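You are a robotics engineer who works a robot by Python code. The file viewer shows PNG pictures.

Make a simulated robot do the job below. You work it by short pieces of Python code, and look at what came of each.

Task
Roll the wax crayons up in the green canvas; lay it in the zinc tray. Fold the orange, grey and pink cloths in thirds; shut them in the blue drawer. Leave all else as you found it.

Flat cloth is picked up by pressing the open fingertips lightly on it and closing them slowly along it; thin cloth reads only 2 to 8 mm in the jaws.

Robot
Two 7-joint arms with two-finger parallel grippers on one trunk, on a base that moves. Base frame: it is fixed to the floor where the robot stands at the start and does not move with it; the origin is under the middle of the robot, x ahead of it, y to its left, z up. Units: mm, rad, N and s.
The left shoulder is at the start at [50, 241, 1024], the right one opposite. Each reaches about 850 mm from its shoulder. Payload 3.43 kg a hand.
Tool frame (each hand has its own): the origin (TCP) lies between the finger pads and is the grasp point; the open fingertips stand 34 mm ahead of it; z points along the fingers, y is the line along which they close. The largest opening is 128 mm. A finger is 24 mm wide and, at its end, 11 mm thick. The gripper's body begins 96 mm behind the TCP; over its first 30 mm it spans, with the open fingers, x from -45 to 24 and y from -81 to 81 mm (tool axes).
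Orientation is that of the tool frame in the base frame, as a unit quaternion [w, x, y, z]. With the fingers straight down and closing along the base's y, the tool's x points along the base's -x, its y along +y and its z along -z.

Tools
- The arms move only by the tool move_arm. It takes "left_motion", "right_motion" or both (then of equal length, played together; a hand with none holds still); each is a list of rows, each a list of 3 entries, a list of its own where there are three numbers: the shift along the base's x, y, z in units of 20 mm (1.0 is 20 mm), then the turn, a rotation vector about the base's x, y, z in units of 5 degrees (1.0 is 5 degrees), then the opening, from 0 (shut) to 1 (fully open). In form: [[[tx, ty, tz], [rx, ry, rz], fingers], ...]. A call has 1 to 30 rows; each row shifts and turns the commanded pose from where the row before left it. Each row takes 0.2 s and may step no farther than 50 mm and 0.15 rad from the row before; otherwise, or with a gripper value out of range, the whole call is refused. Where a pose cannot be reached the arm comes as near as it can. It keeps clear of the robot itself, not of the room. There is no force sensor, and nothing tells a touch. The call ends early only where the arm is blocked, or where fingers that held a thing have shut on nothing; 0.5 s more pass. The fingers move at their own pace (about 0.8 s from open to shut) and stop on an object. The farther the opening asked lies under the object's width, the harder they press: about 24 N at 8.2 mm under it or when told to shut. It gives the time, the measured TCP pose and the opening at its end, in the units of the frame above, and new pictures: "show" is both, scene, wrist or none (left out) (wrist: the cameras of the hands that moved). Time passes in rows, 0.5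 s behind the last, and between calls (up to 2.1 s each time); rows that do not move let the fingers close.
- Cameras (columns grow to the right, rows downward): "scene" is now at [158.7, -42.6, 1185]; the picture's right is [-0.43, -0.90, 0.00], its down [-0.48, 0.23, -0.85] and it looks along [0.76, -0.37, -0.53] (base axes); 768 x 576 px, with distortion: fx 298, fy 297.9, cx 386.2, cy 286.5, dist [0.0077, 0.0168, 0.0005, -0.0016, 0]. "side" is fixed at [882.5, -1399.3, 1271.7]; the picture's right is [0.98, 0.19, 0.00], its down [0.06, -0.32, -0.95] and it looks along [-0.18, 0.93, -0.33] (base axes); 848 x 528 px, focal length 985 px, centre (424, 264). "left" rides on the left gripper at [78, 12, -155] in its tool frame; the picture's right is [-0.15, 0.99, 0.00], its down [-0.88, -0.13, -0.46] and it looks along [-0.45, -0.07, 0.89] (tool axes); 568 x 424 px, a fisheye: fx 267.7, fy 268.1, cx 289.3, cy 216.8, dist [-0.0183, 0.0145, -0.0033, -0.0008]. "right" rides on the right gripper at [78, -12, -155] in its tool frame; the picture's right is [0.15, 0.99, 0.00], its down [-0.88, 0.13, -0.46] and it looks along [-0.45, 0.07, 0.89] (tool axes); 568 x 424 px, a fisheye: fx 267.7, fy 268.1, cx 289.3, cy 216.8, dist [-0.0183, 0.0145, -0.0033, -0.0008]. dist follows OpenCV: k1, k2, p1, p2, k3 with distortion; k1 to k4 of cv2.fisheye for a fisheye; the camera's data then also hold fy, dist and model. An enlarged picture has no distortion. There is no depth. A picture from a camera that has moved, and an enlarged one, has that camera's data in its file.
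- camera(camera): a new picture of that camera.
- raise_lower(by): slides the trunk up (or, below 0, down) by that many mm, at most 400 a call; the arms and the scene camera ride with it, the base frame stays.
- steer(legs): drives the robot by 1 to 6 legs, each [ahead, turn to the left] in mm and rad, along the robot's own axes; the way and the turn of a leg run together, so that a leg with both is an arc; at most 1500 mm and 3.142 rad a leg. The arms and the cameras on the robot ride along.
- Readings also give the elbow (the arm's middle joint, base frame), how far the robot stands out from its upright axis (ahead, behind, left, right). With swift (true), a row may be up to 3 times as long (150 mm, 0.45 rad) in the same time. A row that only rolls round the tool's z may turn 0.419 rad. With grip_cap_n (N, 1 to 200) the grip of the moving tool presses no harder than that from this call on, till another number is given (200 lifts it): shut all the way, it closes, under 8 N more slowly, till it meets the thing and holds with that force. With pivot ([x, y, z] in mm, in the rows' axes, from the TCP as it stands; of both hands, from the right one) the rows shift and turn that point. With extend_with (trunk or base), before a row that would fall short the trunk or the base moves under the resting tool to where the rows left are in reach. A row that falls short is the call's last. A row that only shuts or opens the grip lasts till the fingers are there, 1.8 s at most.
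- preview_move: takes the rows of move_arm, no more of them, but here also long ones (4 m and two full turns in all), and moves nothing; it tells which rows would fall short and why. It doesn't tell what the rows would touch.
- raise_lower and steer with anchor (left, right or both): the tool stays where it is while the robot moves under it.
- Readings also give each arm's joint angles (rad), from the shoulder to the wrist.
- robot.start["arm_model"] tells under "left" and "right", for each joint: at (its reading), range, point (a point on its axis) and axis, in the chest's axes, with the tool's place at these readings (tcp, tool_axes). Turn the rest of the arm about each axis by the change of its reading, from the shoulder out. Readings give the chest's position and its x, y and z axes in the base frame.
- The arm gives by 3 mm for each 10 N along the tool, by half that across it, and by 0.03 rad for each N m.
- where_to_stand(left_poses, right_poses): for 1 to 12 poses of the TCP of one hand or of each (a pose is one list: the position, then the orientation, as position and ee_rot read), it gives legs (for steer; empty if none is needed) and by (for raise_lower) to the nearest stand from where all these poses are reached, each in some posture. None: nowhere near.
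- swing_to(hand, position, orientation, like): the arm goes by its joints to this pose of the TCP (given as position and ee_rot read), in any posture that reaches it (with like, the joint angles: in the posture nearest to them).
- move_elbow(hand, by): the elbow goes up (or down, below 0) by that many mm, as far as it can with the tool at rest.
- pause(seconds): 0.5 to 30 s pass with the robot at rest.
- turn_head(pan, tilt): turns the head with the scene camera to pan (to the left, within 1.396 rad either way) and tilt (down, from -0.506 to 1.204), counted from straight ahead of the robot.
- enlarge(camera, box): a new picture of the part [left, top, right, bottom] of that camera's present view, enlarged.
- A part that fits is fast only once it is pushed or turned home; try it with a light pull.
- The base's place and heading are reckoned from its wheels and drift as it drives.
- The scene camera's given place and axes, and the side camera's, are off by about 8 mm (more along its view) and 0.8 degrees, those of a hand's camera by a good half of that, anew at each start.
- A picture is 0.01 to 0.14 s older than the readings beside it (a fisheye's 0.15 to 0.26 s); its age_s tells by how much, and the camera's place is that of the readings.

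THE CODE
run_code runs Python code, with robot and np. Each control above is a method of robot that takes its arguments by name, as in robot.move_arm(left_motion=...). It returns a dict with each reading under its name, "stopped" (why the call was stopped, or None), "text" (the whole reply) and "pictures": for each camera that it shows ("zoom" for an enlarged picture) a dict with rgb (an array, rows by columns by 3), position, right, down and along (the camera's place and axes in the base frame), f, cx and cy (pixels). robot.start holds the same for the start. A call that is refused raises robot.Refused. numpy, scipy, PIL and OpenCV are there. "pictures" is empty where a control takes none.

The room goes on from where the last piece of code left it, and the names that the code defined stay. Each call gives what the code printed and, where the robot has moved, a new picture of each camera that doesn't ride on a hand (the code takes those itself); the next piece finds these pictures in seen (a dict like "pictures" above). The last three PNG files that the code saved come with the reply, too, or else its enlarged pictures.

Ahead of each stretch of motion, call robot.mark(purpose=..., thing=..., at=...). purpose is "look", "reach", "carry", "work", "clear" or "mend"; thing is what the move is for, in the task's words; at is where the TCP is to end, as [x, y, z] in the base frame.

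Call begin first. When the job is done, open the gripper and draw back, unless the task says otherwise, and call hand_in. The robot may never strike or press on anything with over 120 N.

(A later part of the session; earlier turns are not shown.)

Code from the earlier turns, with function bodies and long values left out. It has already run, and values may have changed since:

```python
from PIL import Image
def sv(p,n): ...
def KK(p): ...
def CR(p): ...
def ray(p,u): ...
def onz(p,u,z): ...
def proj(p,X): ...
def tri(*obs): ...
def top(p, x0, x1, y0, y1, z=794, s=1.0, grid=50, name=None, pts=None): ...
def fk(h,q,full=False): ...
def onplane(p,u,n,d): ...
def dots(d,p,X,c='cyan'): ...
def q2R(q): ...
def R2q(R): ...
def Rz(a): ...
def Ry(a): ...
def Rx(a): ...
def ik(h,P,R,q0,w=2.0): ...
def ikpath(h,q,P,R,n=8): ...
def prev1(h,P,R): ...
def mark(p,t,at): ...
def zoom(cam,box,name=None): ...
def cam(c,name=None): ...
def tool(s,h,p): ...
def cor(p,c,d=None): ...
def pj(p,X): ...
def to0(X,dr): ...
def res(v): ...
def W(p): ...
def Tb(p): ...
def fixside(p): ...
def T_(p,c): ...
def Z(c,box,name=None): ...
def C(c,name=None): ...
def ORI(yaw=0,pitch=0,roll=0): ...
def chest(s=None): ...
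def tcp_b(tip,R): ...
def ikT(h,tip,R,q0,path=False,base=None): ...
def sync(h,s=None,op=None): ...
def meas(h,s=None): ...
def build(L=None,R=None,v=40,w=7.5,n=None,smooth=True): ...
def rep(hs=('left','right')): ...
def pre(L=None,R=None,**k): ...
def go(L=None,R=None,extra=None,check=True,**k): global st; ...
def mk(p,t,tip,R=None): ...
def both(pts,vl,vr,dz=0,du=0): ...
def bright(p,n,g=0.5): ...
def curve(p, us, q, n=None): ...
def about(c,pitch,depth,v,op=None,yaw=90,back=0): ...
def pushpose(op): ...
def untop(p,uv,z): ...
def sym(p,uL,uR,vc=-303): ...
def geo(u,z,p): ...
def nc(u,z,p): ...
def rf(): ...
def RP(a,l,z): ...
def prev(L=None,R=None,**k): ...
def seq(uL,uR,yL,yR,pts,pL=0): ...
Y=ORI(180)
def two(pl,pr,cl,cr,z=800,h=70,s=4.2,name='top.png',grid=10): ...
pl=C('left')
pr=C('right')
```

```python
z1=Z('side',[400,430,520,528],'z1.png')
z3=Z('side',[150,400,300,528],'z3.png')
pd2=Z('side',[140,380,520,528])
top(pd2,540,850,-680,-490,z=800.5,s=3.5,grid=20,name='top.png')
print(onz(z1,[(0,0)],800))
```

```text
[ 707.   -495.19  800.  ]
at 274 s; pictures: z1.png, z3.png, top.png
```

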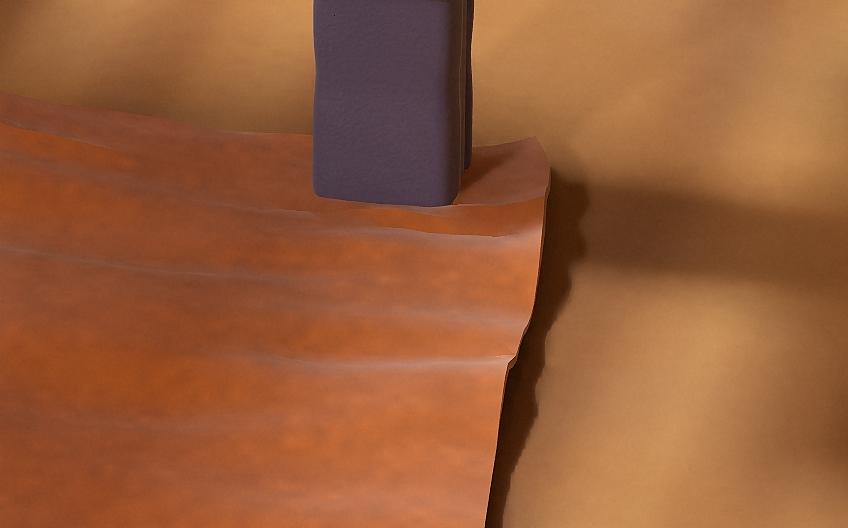

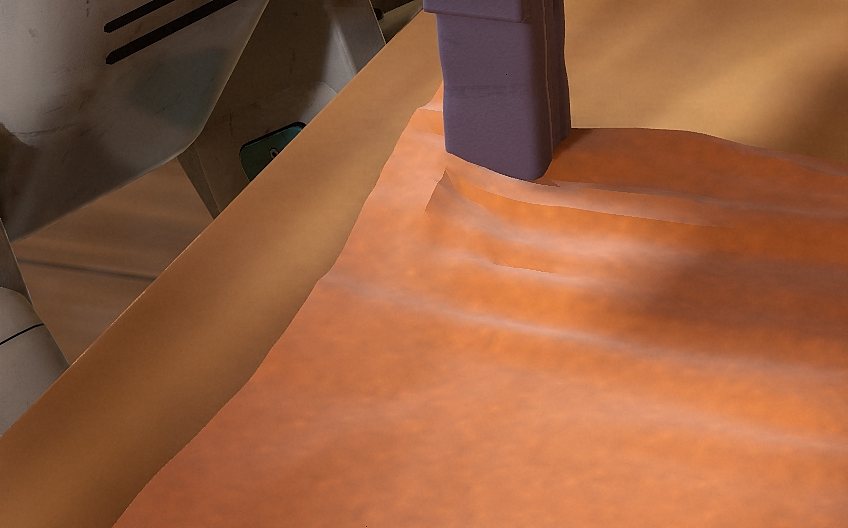

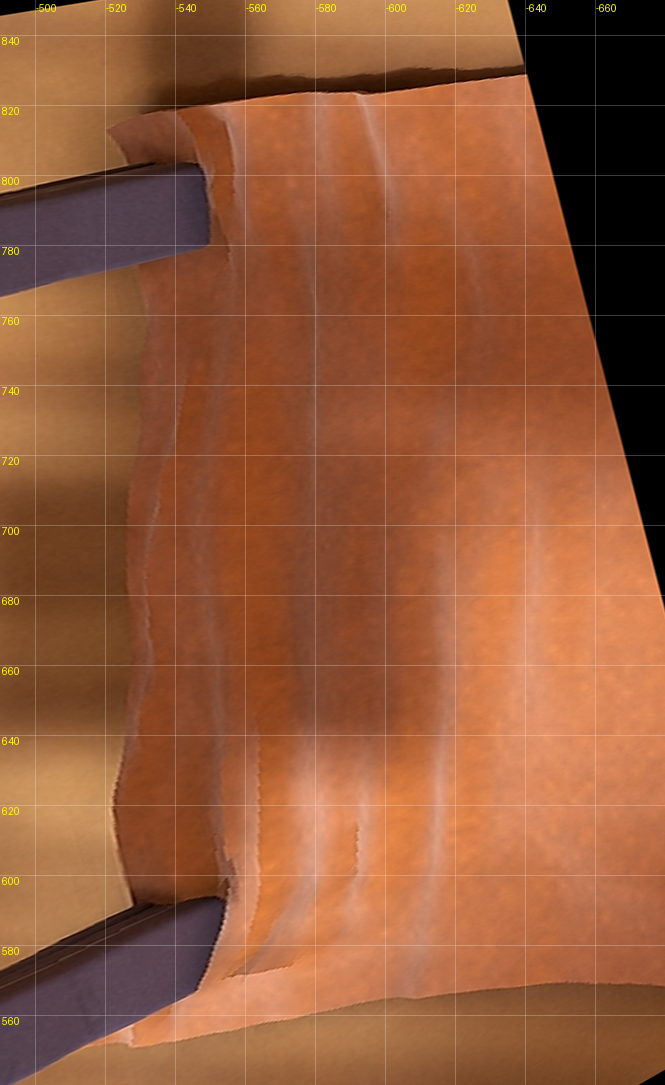

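```python
mk('mend','orange cloth',(792,-551,809),Y)
go(L=[((792,-543,807),Y,0),((792,-551,809),Y,42)],R=[((584,-546,808),Y,0),((584,-554,810),Y,42)],n=[2,3])
z1=Z('side',[200,370,520,500],'z1.png');pl=C('left');pr=C('right');two(pl,pr,(790,-535),(585,-535),grid=20)
```

```text
5 rows: every row is in reach
left tip [ 791.62 -550.92  809.2 ] err [-0.38  0.08  0.2 ] ang 0.2 open 41.8 q [ 1.54 -0.28 -1.87  0.71 -1.36  1.36  1.3 ]
right tip [ 583.58 -553.61  810.1 ] err [-0.42  0.39  0.1 ] ang 0.2 open 41.7 q [ 1.82  0.74 -2.12  2.25  1.47 -1.16 -1.98]
at 275 s; pictures: scene, side, z1.png, top.png
```

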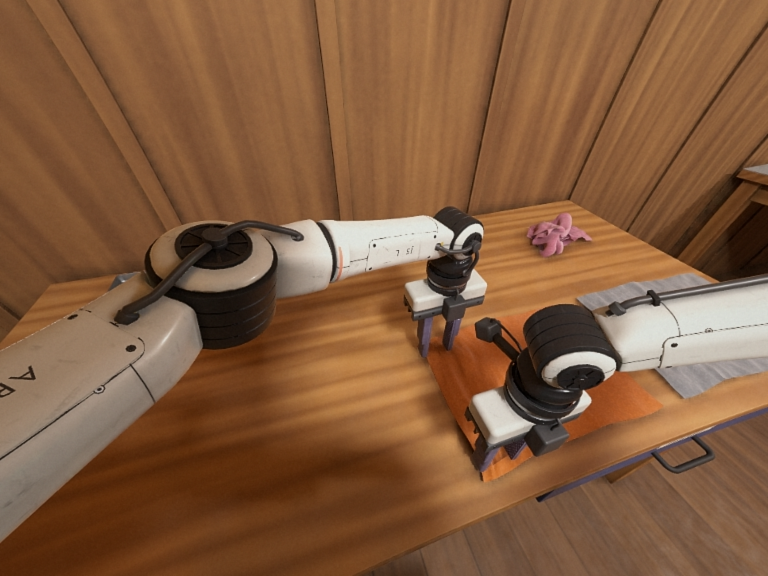

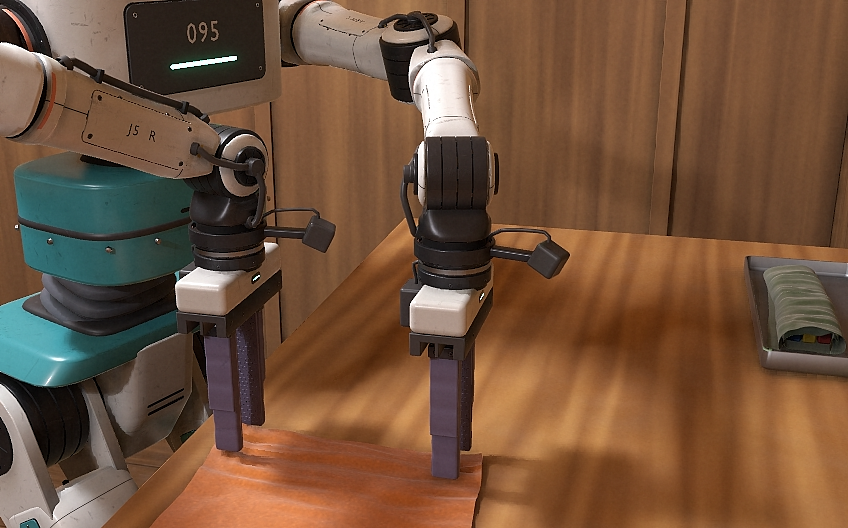

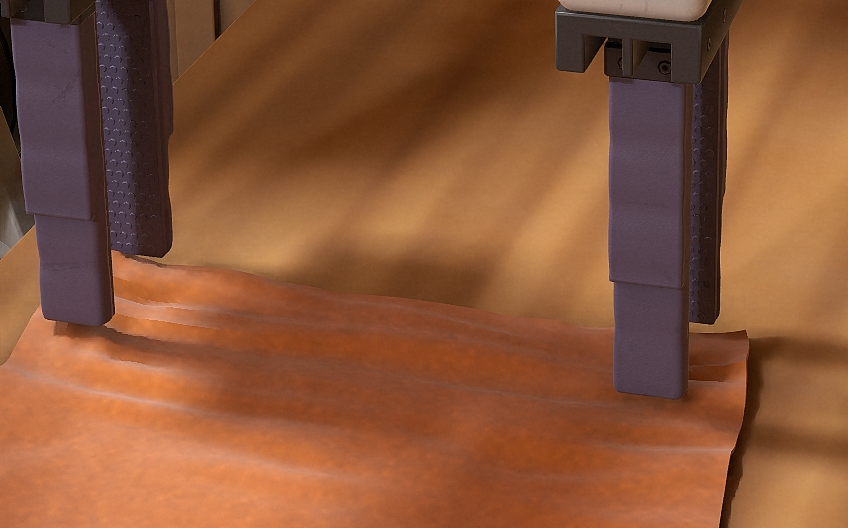

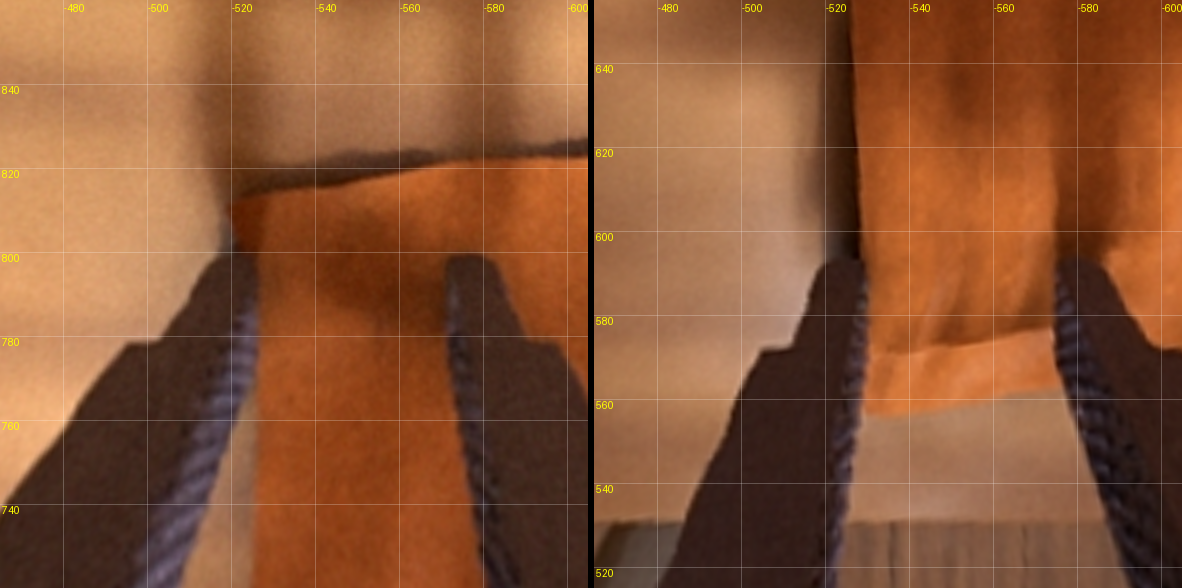

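```python
mk('mend','orange cloth',(792,-551,799),Y)
go(L=[((792,-551,802),Y,42),((792,-551,798.8),Y,42),((792,-551,798.8),Y,42),((792,-551,798.8),Y,0),((792,-551,798.8),Y,0)],
   R=[((586,-557,803),Y,42),((586,-557,799.8),Y,42),((586,-557,799.8),Y,42),((586,-557,799.8),Y,0),((586,-557,799.8),Y,0)],n=[1,1,1,8,2])
z1=Z('side',[200,370,520,500],'z1.png');pl=C('left');pr=C('right');two(pl,pr,(790,-545),(585,-545),grid=20)
```

```text
13 rows: every row is in reach
left tip [ 791.62 -551.49  801.2 ] err [-0.38 -0.49  2.4 ] ang 0.5 open 6.6 q [ 1.52 -0.29 -1.88  0.7  -1.37  1.34  1.29]
right tip [ 586.58 -556.58  802.1 ] err [0.58 0.42 2.3 ] ang 0.2 open 2.6 q [ 1.8   0.73 -2.14  2.23  1.45 -1.14 -1.98]
at 284 s; pictures: scene, side, z1.png, top.png
```

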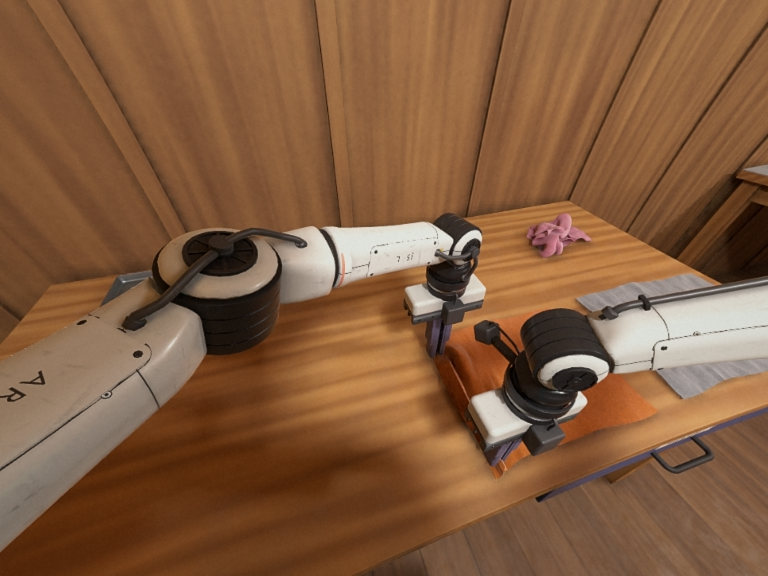

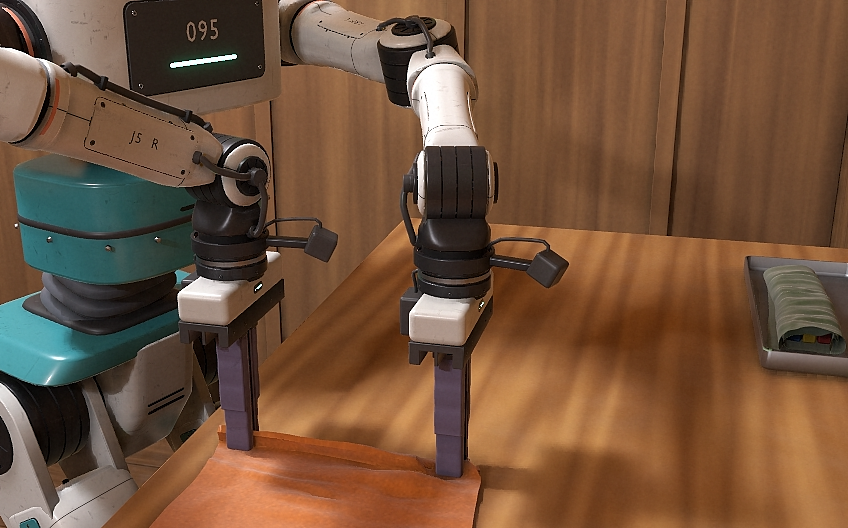

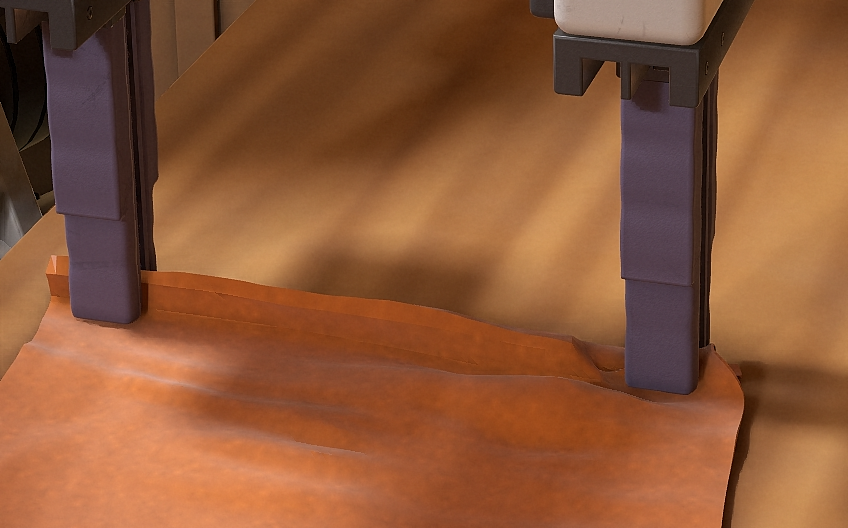

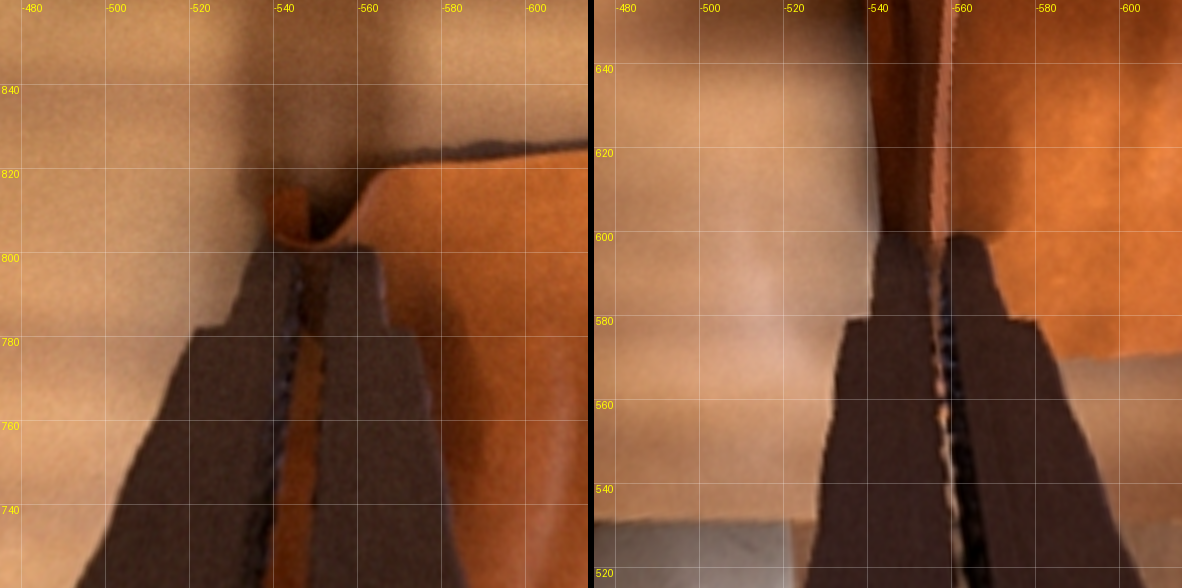

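```python
z1=Z('side',[390,430,510,510],'z1.png')
z3=Z('left',[200,110,380,245],'z3.png')
ps=C('scene');top(ps,500,900,-950,-450,z=799.5,s=1.6,name='top.png')
```

```text
at 284 s; pictures: z1.png, z3.png, top.png
```

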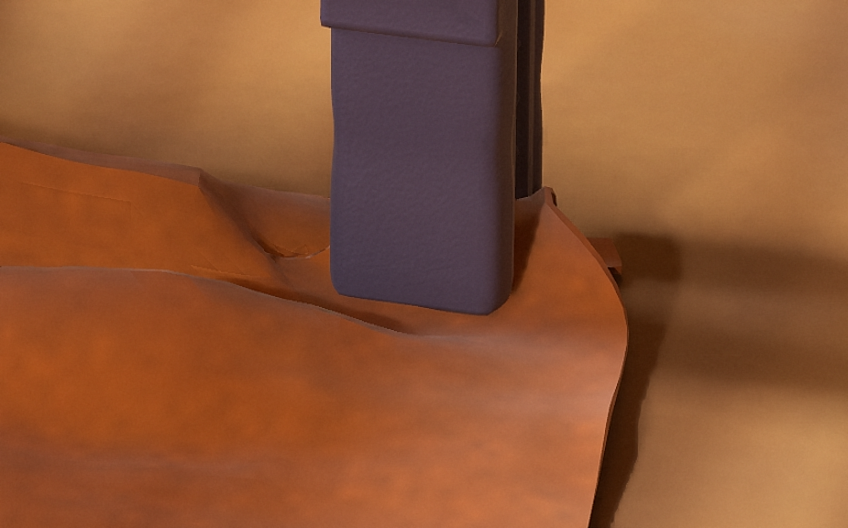

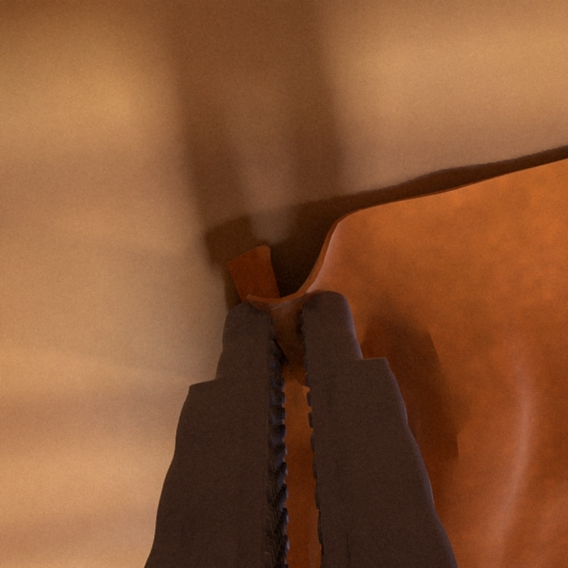

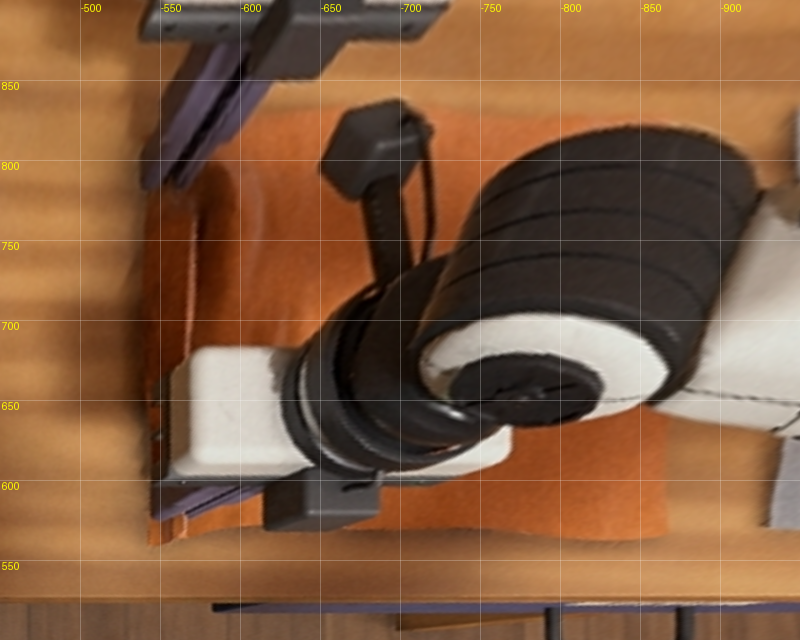

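```python
def hh(pts,uL,uR,dvL=0,dvR=0,dzL=0,dzR=1,yaw=180):
    return dict(L=[((uL,v+dvL,z+dzL),ORI(yaw,0,ro),o) for v,z,ro,o in pts],R=[((uR,v+dvR,z+dzR),ORI(yaw,0,ro),o) for v,z,ro,o in pts])
mk('work','orange cloth',(792,-251,818),Y)
go(**hh([(-535,808,2,0),(-400,814,8,0),(-257,818,12,0)],792,586,0,-6),n=[2,4,6])
z1=Z('side',[200,290,560,520],'z1.png');pl=C('left','left.png');pr=C('right','right.png')
```

```text
12 rows: every row is in reach
left tip [ 791.9  -256.16  818.34] err [-0.1   0.84  0.34] ang 0.3 open 2.4 q [ 1.77  0.52 -2.06  1.76 -1.48  1.37  1.51]
right tip [ 585.88 -262.23  819.74] err [-0.12  0.77  0.74] ang 0.2 open 2.6 q [ 1.64 -0.04 -1.85  1.97  1.5  -1.07 -1.45]
at 287 s; pictures: scene, side, z1.png, left.png, right.png
```

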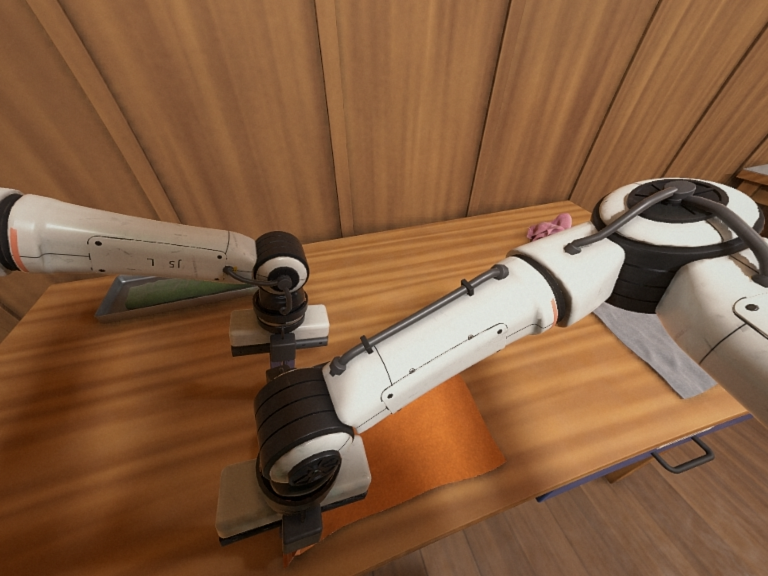

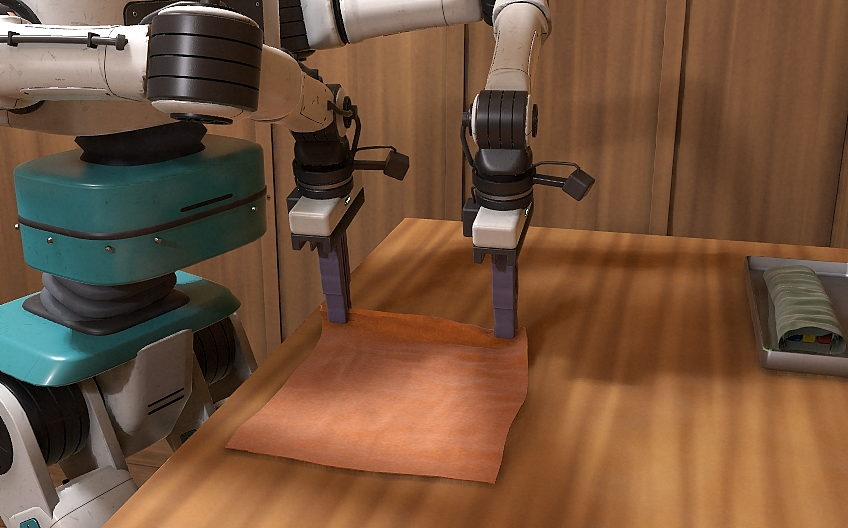

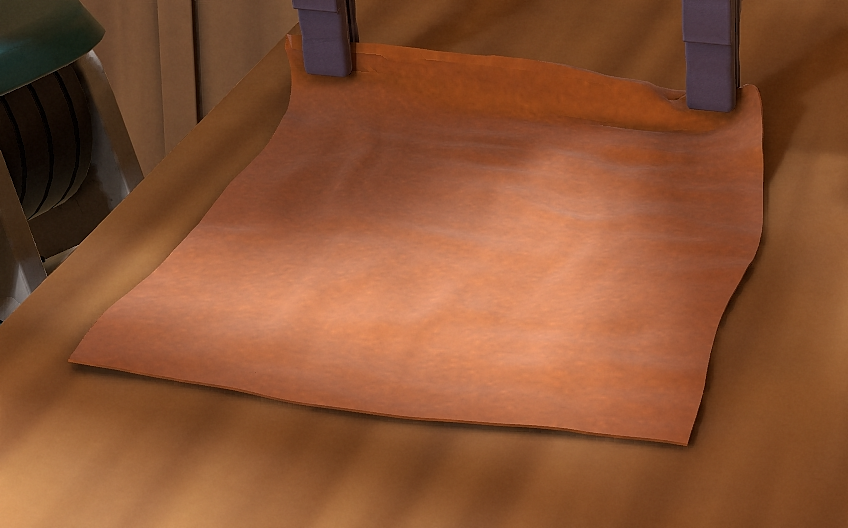

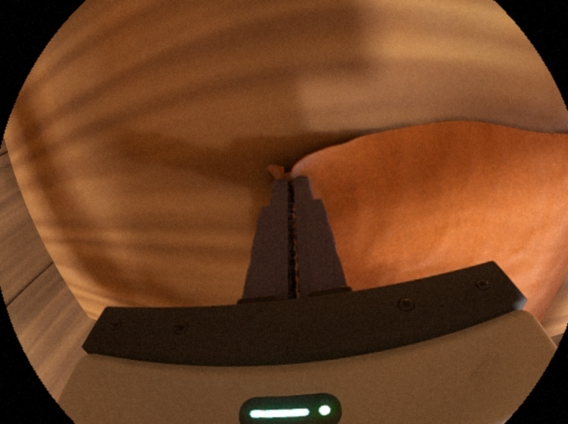

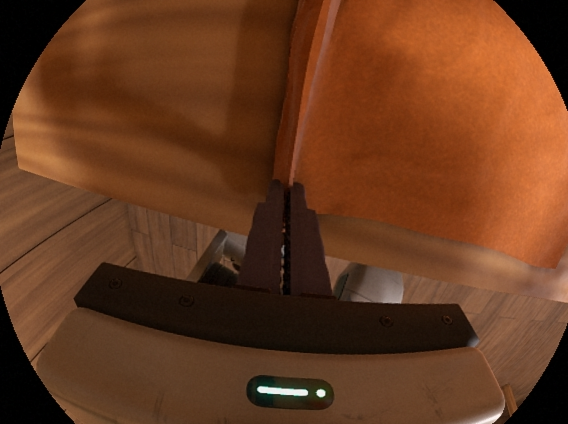

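```python
print(onz(z1,[(69,362),(688,444),(380,414)],800.5))
ps=C('scene');print(onz(ps,[(506,462)],800.5))
top(z1,520,880,-620,-200,z=800.5,s=2,name='top.png')
```

```text
[[ 572.04 -567.67  800.5 ]
 [ 835.55 -566.74  800.5 ]
 [ 711.44 -575.25  800.5 ]]
[ 573.07 -570.03  800.5 ]
at 287 s; pictures: top.png
```

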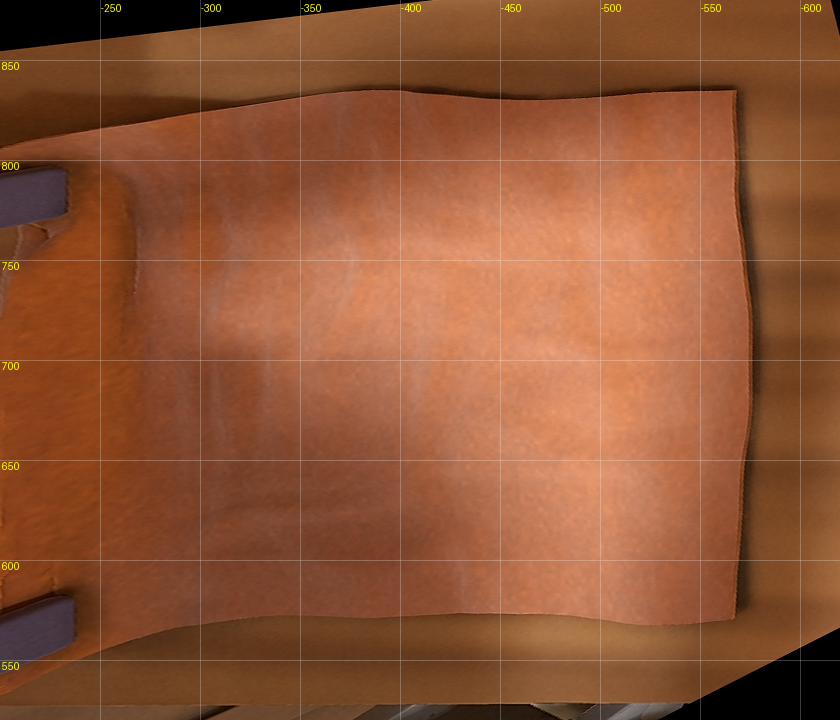

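```python
def arc(vf,rL,rR,sg,uL,uR,du,ro0,ro1,zend,hz=0.9,angs=(35,65,95,125,150,168)):
    "sg=+1: flap starts on the left and goes right"
    L=[];R=[]
    for a in angs:
        t=np.radians(a);f=a/180
        for W_,r,u,dz in ((L,rL,uL,0),(R,rR,uR,1)):
            rr=r-4*f
            W_.append(((u+du*f,vf+sg*rr*np.cos(t),max(zend+dz+3,803+dz+hz*rr*np.sin(t)+6*f)),ORI(180,0,ro0+(ro1-ro0)*f),0))
    L.append(((uL+du,vf-sg*(rL-4),zend),ORI(180,0,ro1),0));R.append(((uR+du,vf-sg*(rR-4),zend+1),ORI(180,0,ro1),0))
    return dict(L=L,R=R)
mk('work','orange cloth',(804,-397,812),ORI(180,0,28))
go(**arc(-329,72,66,1,792,586,11,12,28,812),n=[2]*7)
z1=Z('side',[200,290,560,520],'z1.png');pl=C('left','left.png');pr=C('right','right.png')
```

```text
14 rows: every row is in reach
left tip [ 802.14 -396.64  812.65] err [-0.86  0.36  0.65] ang 0.3 open 2.2 q [ 1.57 -0.22 -2.06  0.81 -1.35  1.7   1.3 ]
right tip [ 596.91 -391.19  813.13] err [-0.09 -0.19  0.13] ang 0.3 open 2.6 q [ 1.53  0.65 -1.9   2.18  1.54 -0.84 -2.01]
at 291 s; pictures: scene, side, z1.png, left.png, right.png
```

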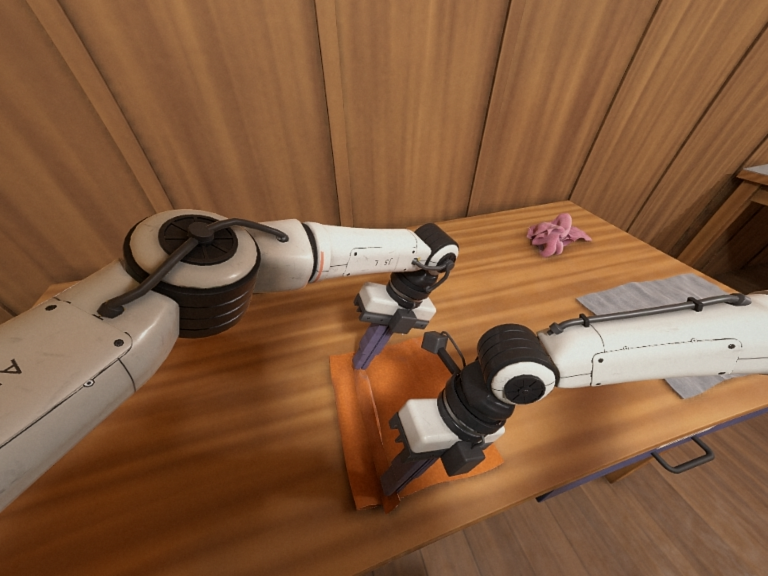

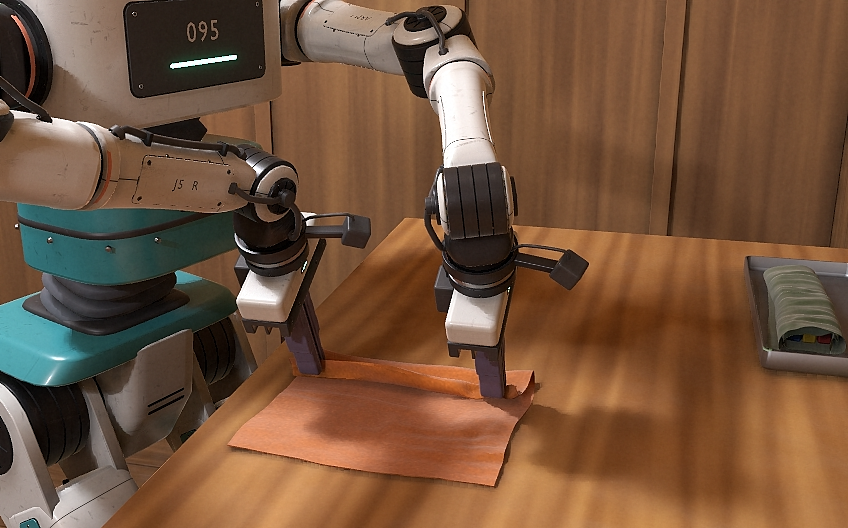

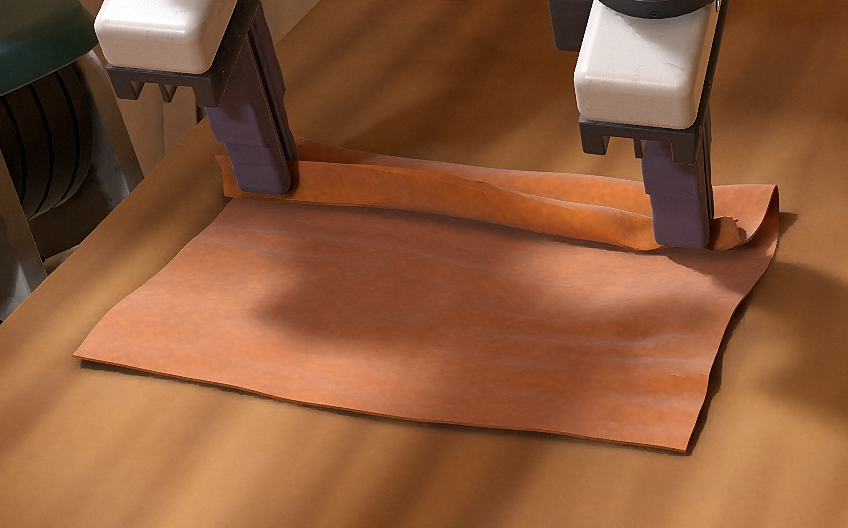

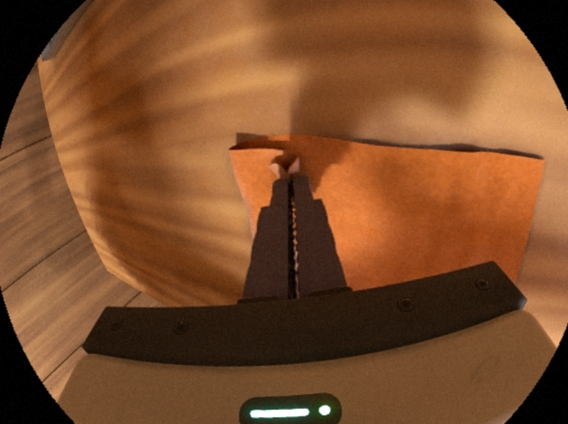

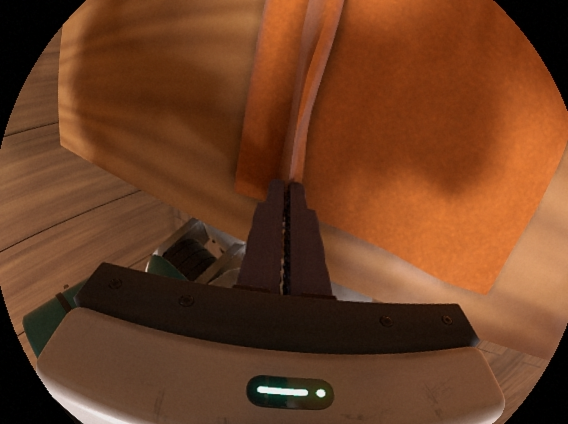

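```python
ps=C('scene');top(ps,520,880,-620,-260,z=808,s=2,grid=20,name='top.png')
two(pl,pr,(800,-380),(600,-380),z=808,h=80,s=3.6,grid=20,name='t2.png')
z1=Z('side',[450,350,560,430],'z1.png')
```

```text
at 291 s; pictures: top.png, t2.png, z1.png
```

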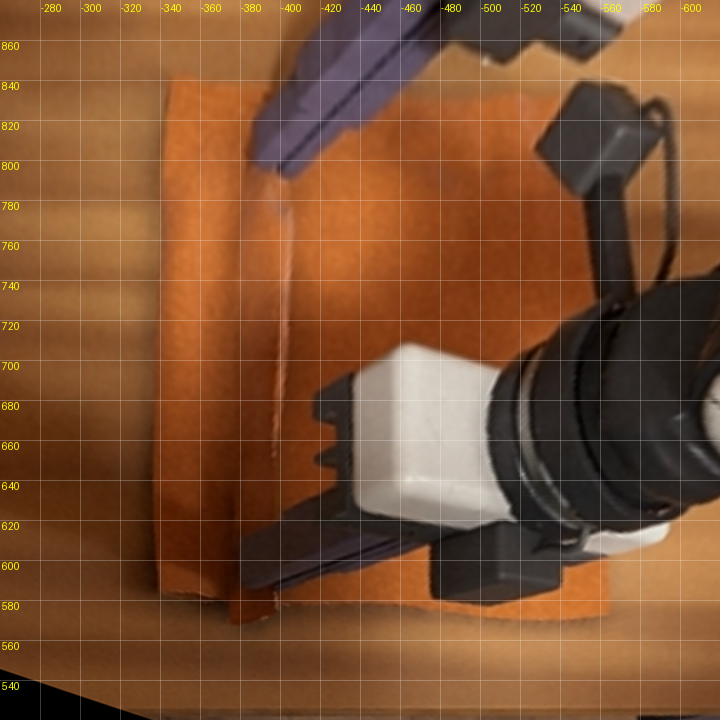

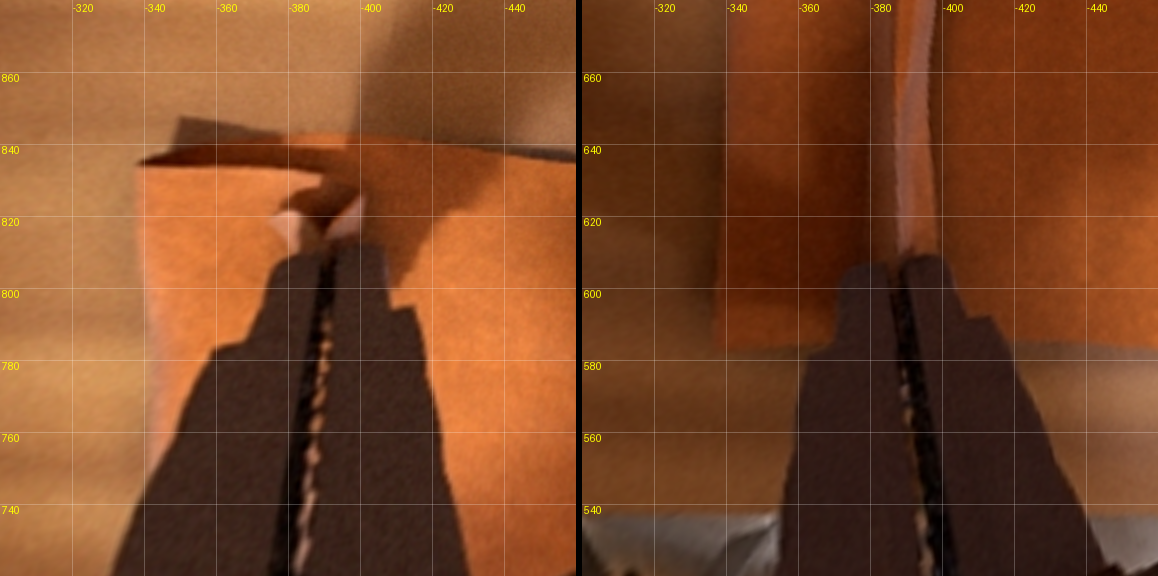

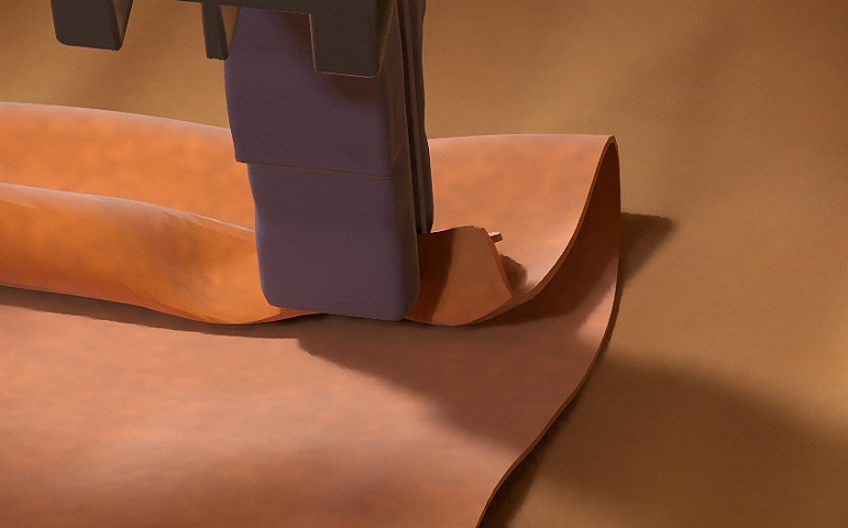

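```python
mk('clear','orange cloth',(803,-408,826),ORI(180,0,28))
go(**hh([(-403,817,28,20),(-410,826,28,42)],803,597,0,6),n=[2,2])
z1=Z('side',[260,320,560,500],'z1.png');pl=C('left');pr=C('right');two(pl,pr,(800,-400),(600,-400),z=808,h=80,s=3.6,grid=20,name='t2.png')
```

```text
4 rows: every row is in reach
left tip [ 802.64 -409.93  826.65] err [-0.36  0.07  0.65] ang 0.4 open 41.8 q [ 1.58 -0.27 -2.05  0.72 -1.34  1.74  1.26]
right tip [ 596.41 -403.27  827.32] err [-0.59  0.73  0.32] ang 0.3 open 41.8 q [ 1.56  0.7  -1.88  2.2   1.59 -0.87 -2.05]
at 292 s; pictures: scene, side, z1.png, t2.png
```

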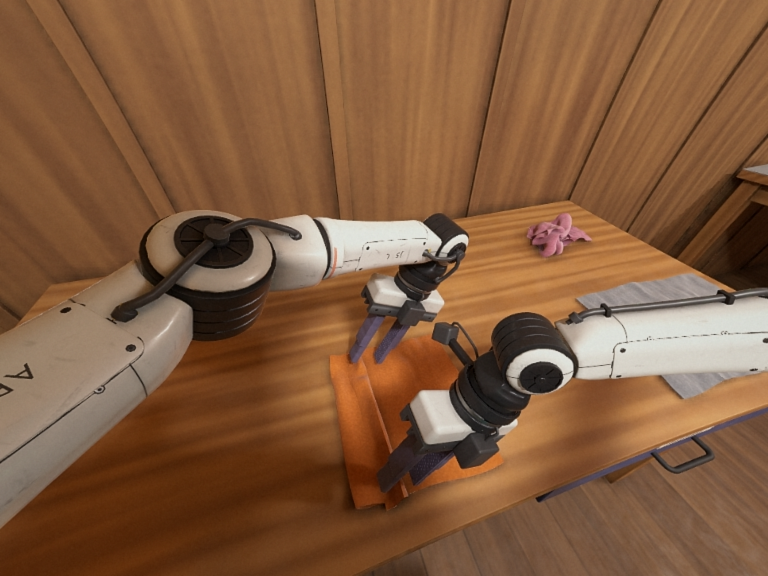

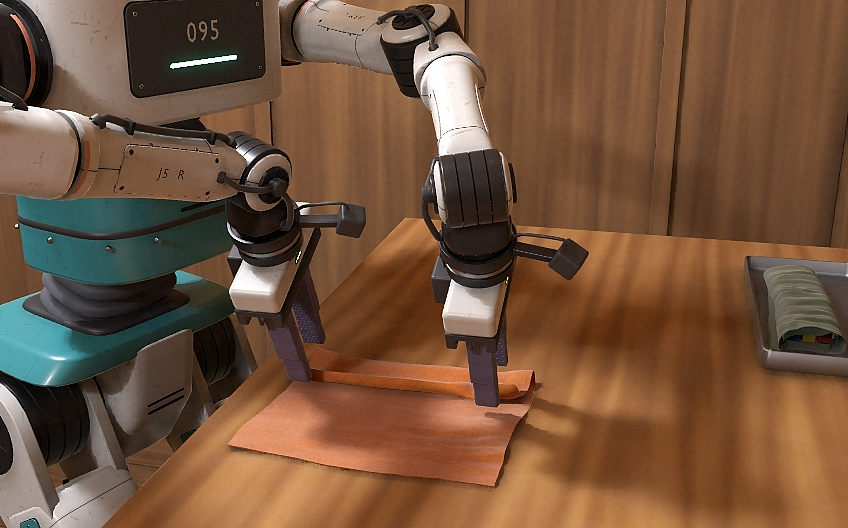

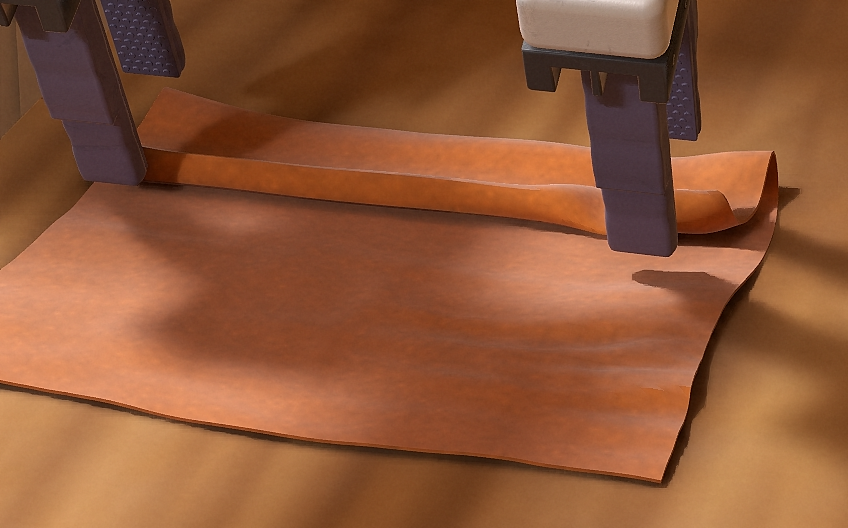

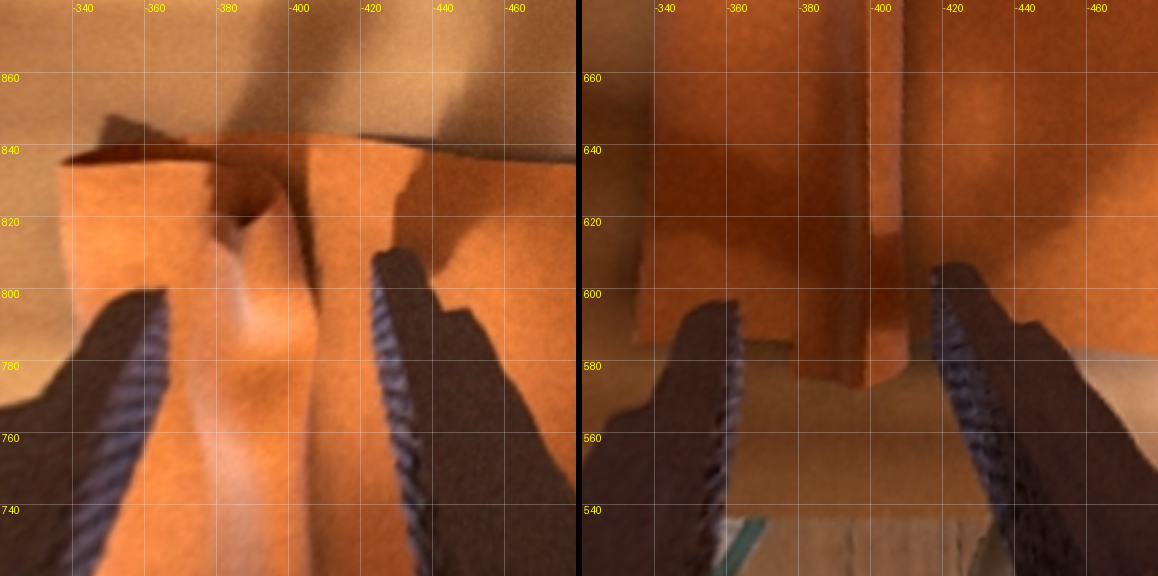

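```python
zs=Z('scene',[335,455,435,530],'zs.png')
z3=Z('left',[215,115,345,215],'z3.png')
z1=Z('side',[470,355,550,425],'z1.png')
```

```text
at 292 s; pictures: zs.png, z3.png, z1.png
```

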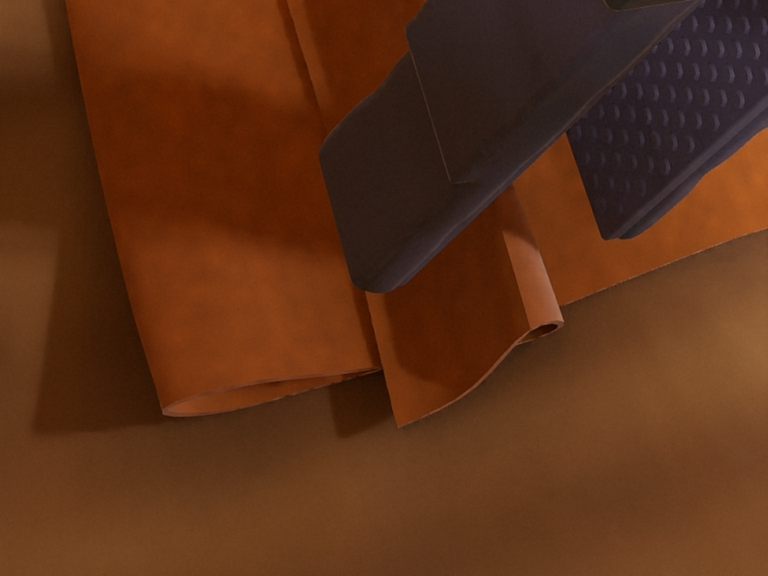

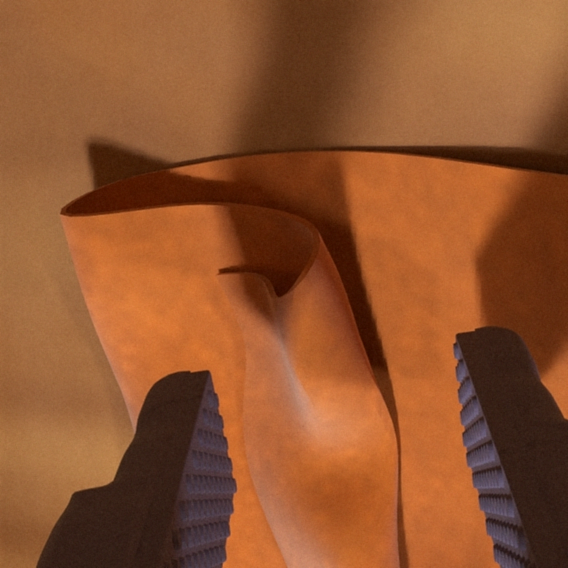

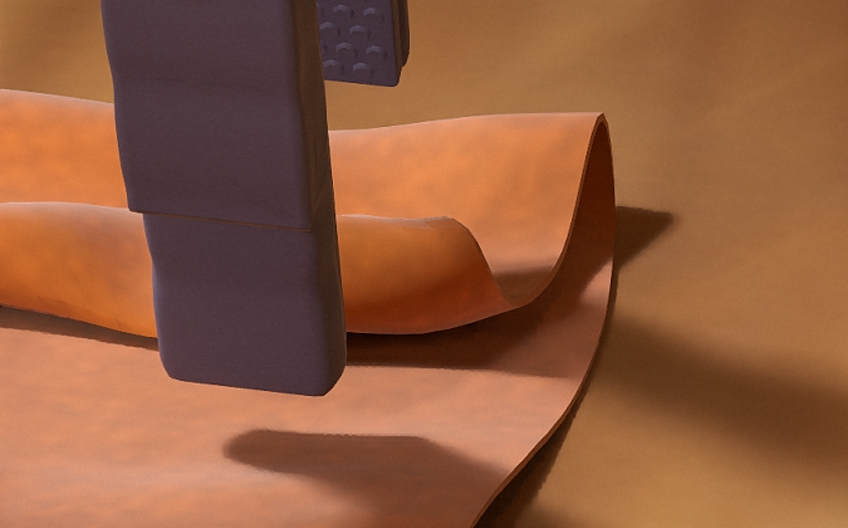

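```python
zr=Z('right',[220,120,350,250],'zr.png')
z2=Z('side',[280,335,380,405],'z2.png')
print('far corner',tri((z3,(219,271)),(z1,(452,218))))
print('far apex',tri((z3,(61,213)),(z1,(604,114))))
print('far root',tri((z3,(320,238)),(z1,(515,306))))
for u in (570,580): print(onplane(zs,[(398,428),(562,322),(163,412),(520,342)],np.array([1,0,0]),u))
```

```text
far corner (array([ 820.7 , -374.19,  807.95]), array([0.63, 0.63]))
far apex (array([ 835.89, -340.37,  811.45]), array([1.02, 1.02]))
far root (array([ 830.51, -399.21,  808.42]), array([2.78, 2.78]))
[[ 570.   -377.61  808.6 ]
 [ 570.   -406.9   836.89]
 [ 570.   -339.3   874.93]
 [ 570.   -399.36  834.51]]
[[ 580.   -381.23  757.33]
 [ 580.   -413.55  788.56]
 [ 580.   -338.95  830.53]
 [ 580.   -405.22  785.93]]
at 292 s; pictures: zr.png, z2.png
```

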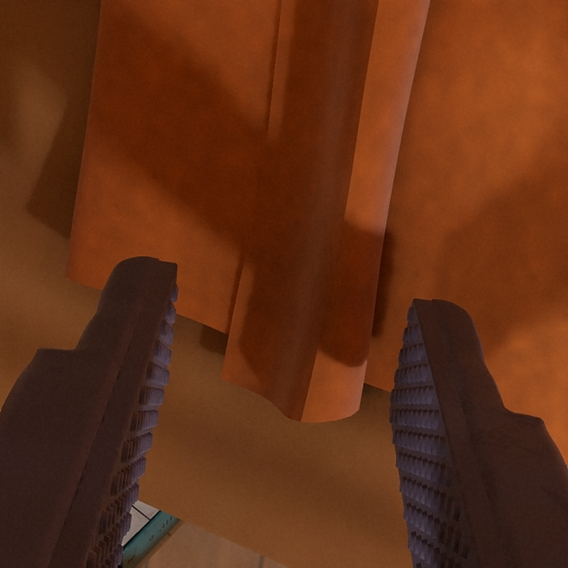

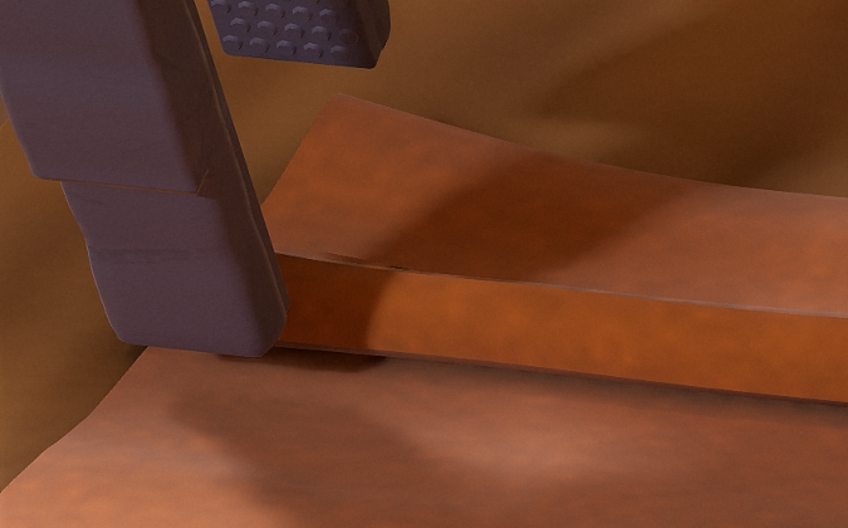

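```python
print('near corner',tri((zs,(398,428)),(zr,(224,379))))
print('near top',tri((zs,(520,342)),(zr,(297,420))))
print('near front',tri((zs,(562,322)),(zr,(360,410))))
print('near apex',tri((zs,(163,412)),(zr,(66,276))), tri((zs,(163,412)),(z2,(336,94))))
```

```text
near corner (array([ 571.63, -377.33,  803.2 ]), array([0.88, 0.88]))
near top (array([ 574.63, -401.27,  814.07]), array([0.69, 0.69]))
near front (array([ 577.06, -410.8 ,  804.62]), array([0.66, 0.66]))
near apex (array([ 585.44, -338.02,  810.32]), array([1.15, 1.15])) (array([ 583.82, -339.09,  810.76]), array([0.69, 0.69]))
at 292 s; pictures: none, as the robot has not moved
```

```python
mk('work','orange cloth',(800,-420,805),Y)
go(**hh([(-398,828,8,60),(-394,812,0,60),(-394,803.5,0,60),(-418,803.5,0,60)],800,603,0,-3),n=[3,2,2,4])
def look3(zsb=[335,440,455,530]):
    global zs,z3,zr,z1
    zs=Z('scene',zsb,'zs.png');z3=Z('left',[205,105,375,235]);zr=Z('right',[205,105,375,235])
    im=Image.new('RGB',(1140,568));im.paste(Image.fromarray(z3['rgb']),(0,0));im.paste(Image.fromarray(zr['rgb']),(572,0));im.save('t2.png')
    z1=Z('side',[260,320,560,500],'z1.png')
look3()
```

```text
11 rows: every row is in reach
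left tip [ 798.97 -417.57  803.4 ] err [-1.03  0.43 -0.1 ] ang 0.2 open 59.8 q [ 1.65  0.2  -1.96  1.4  -1.43  1.22  1.49]
right tip [ 602.93 -420.6   805.  ] err [-0.07  0.4   0.5 ] ang 0.3 open 59.8 q [ 1.7   0.27 -1.97  2.1   1.49 -1.19 -1.66]
at 295 s; pictures: scene, side, zs.png, t2.png, z1.png
```

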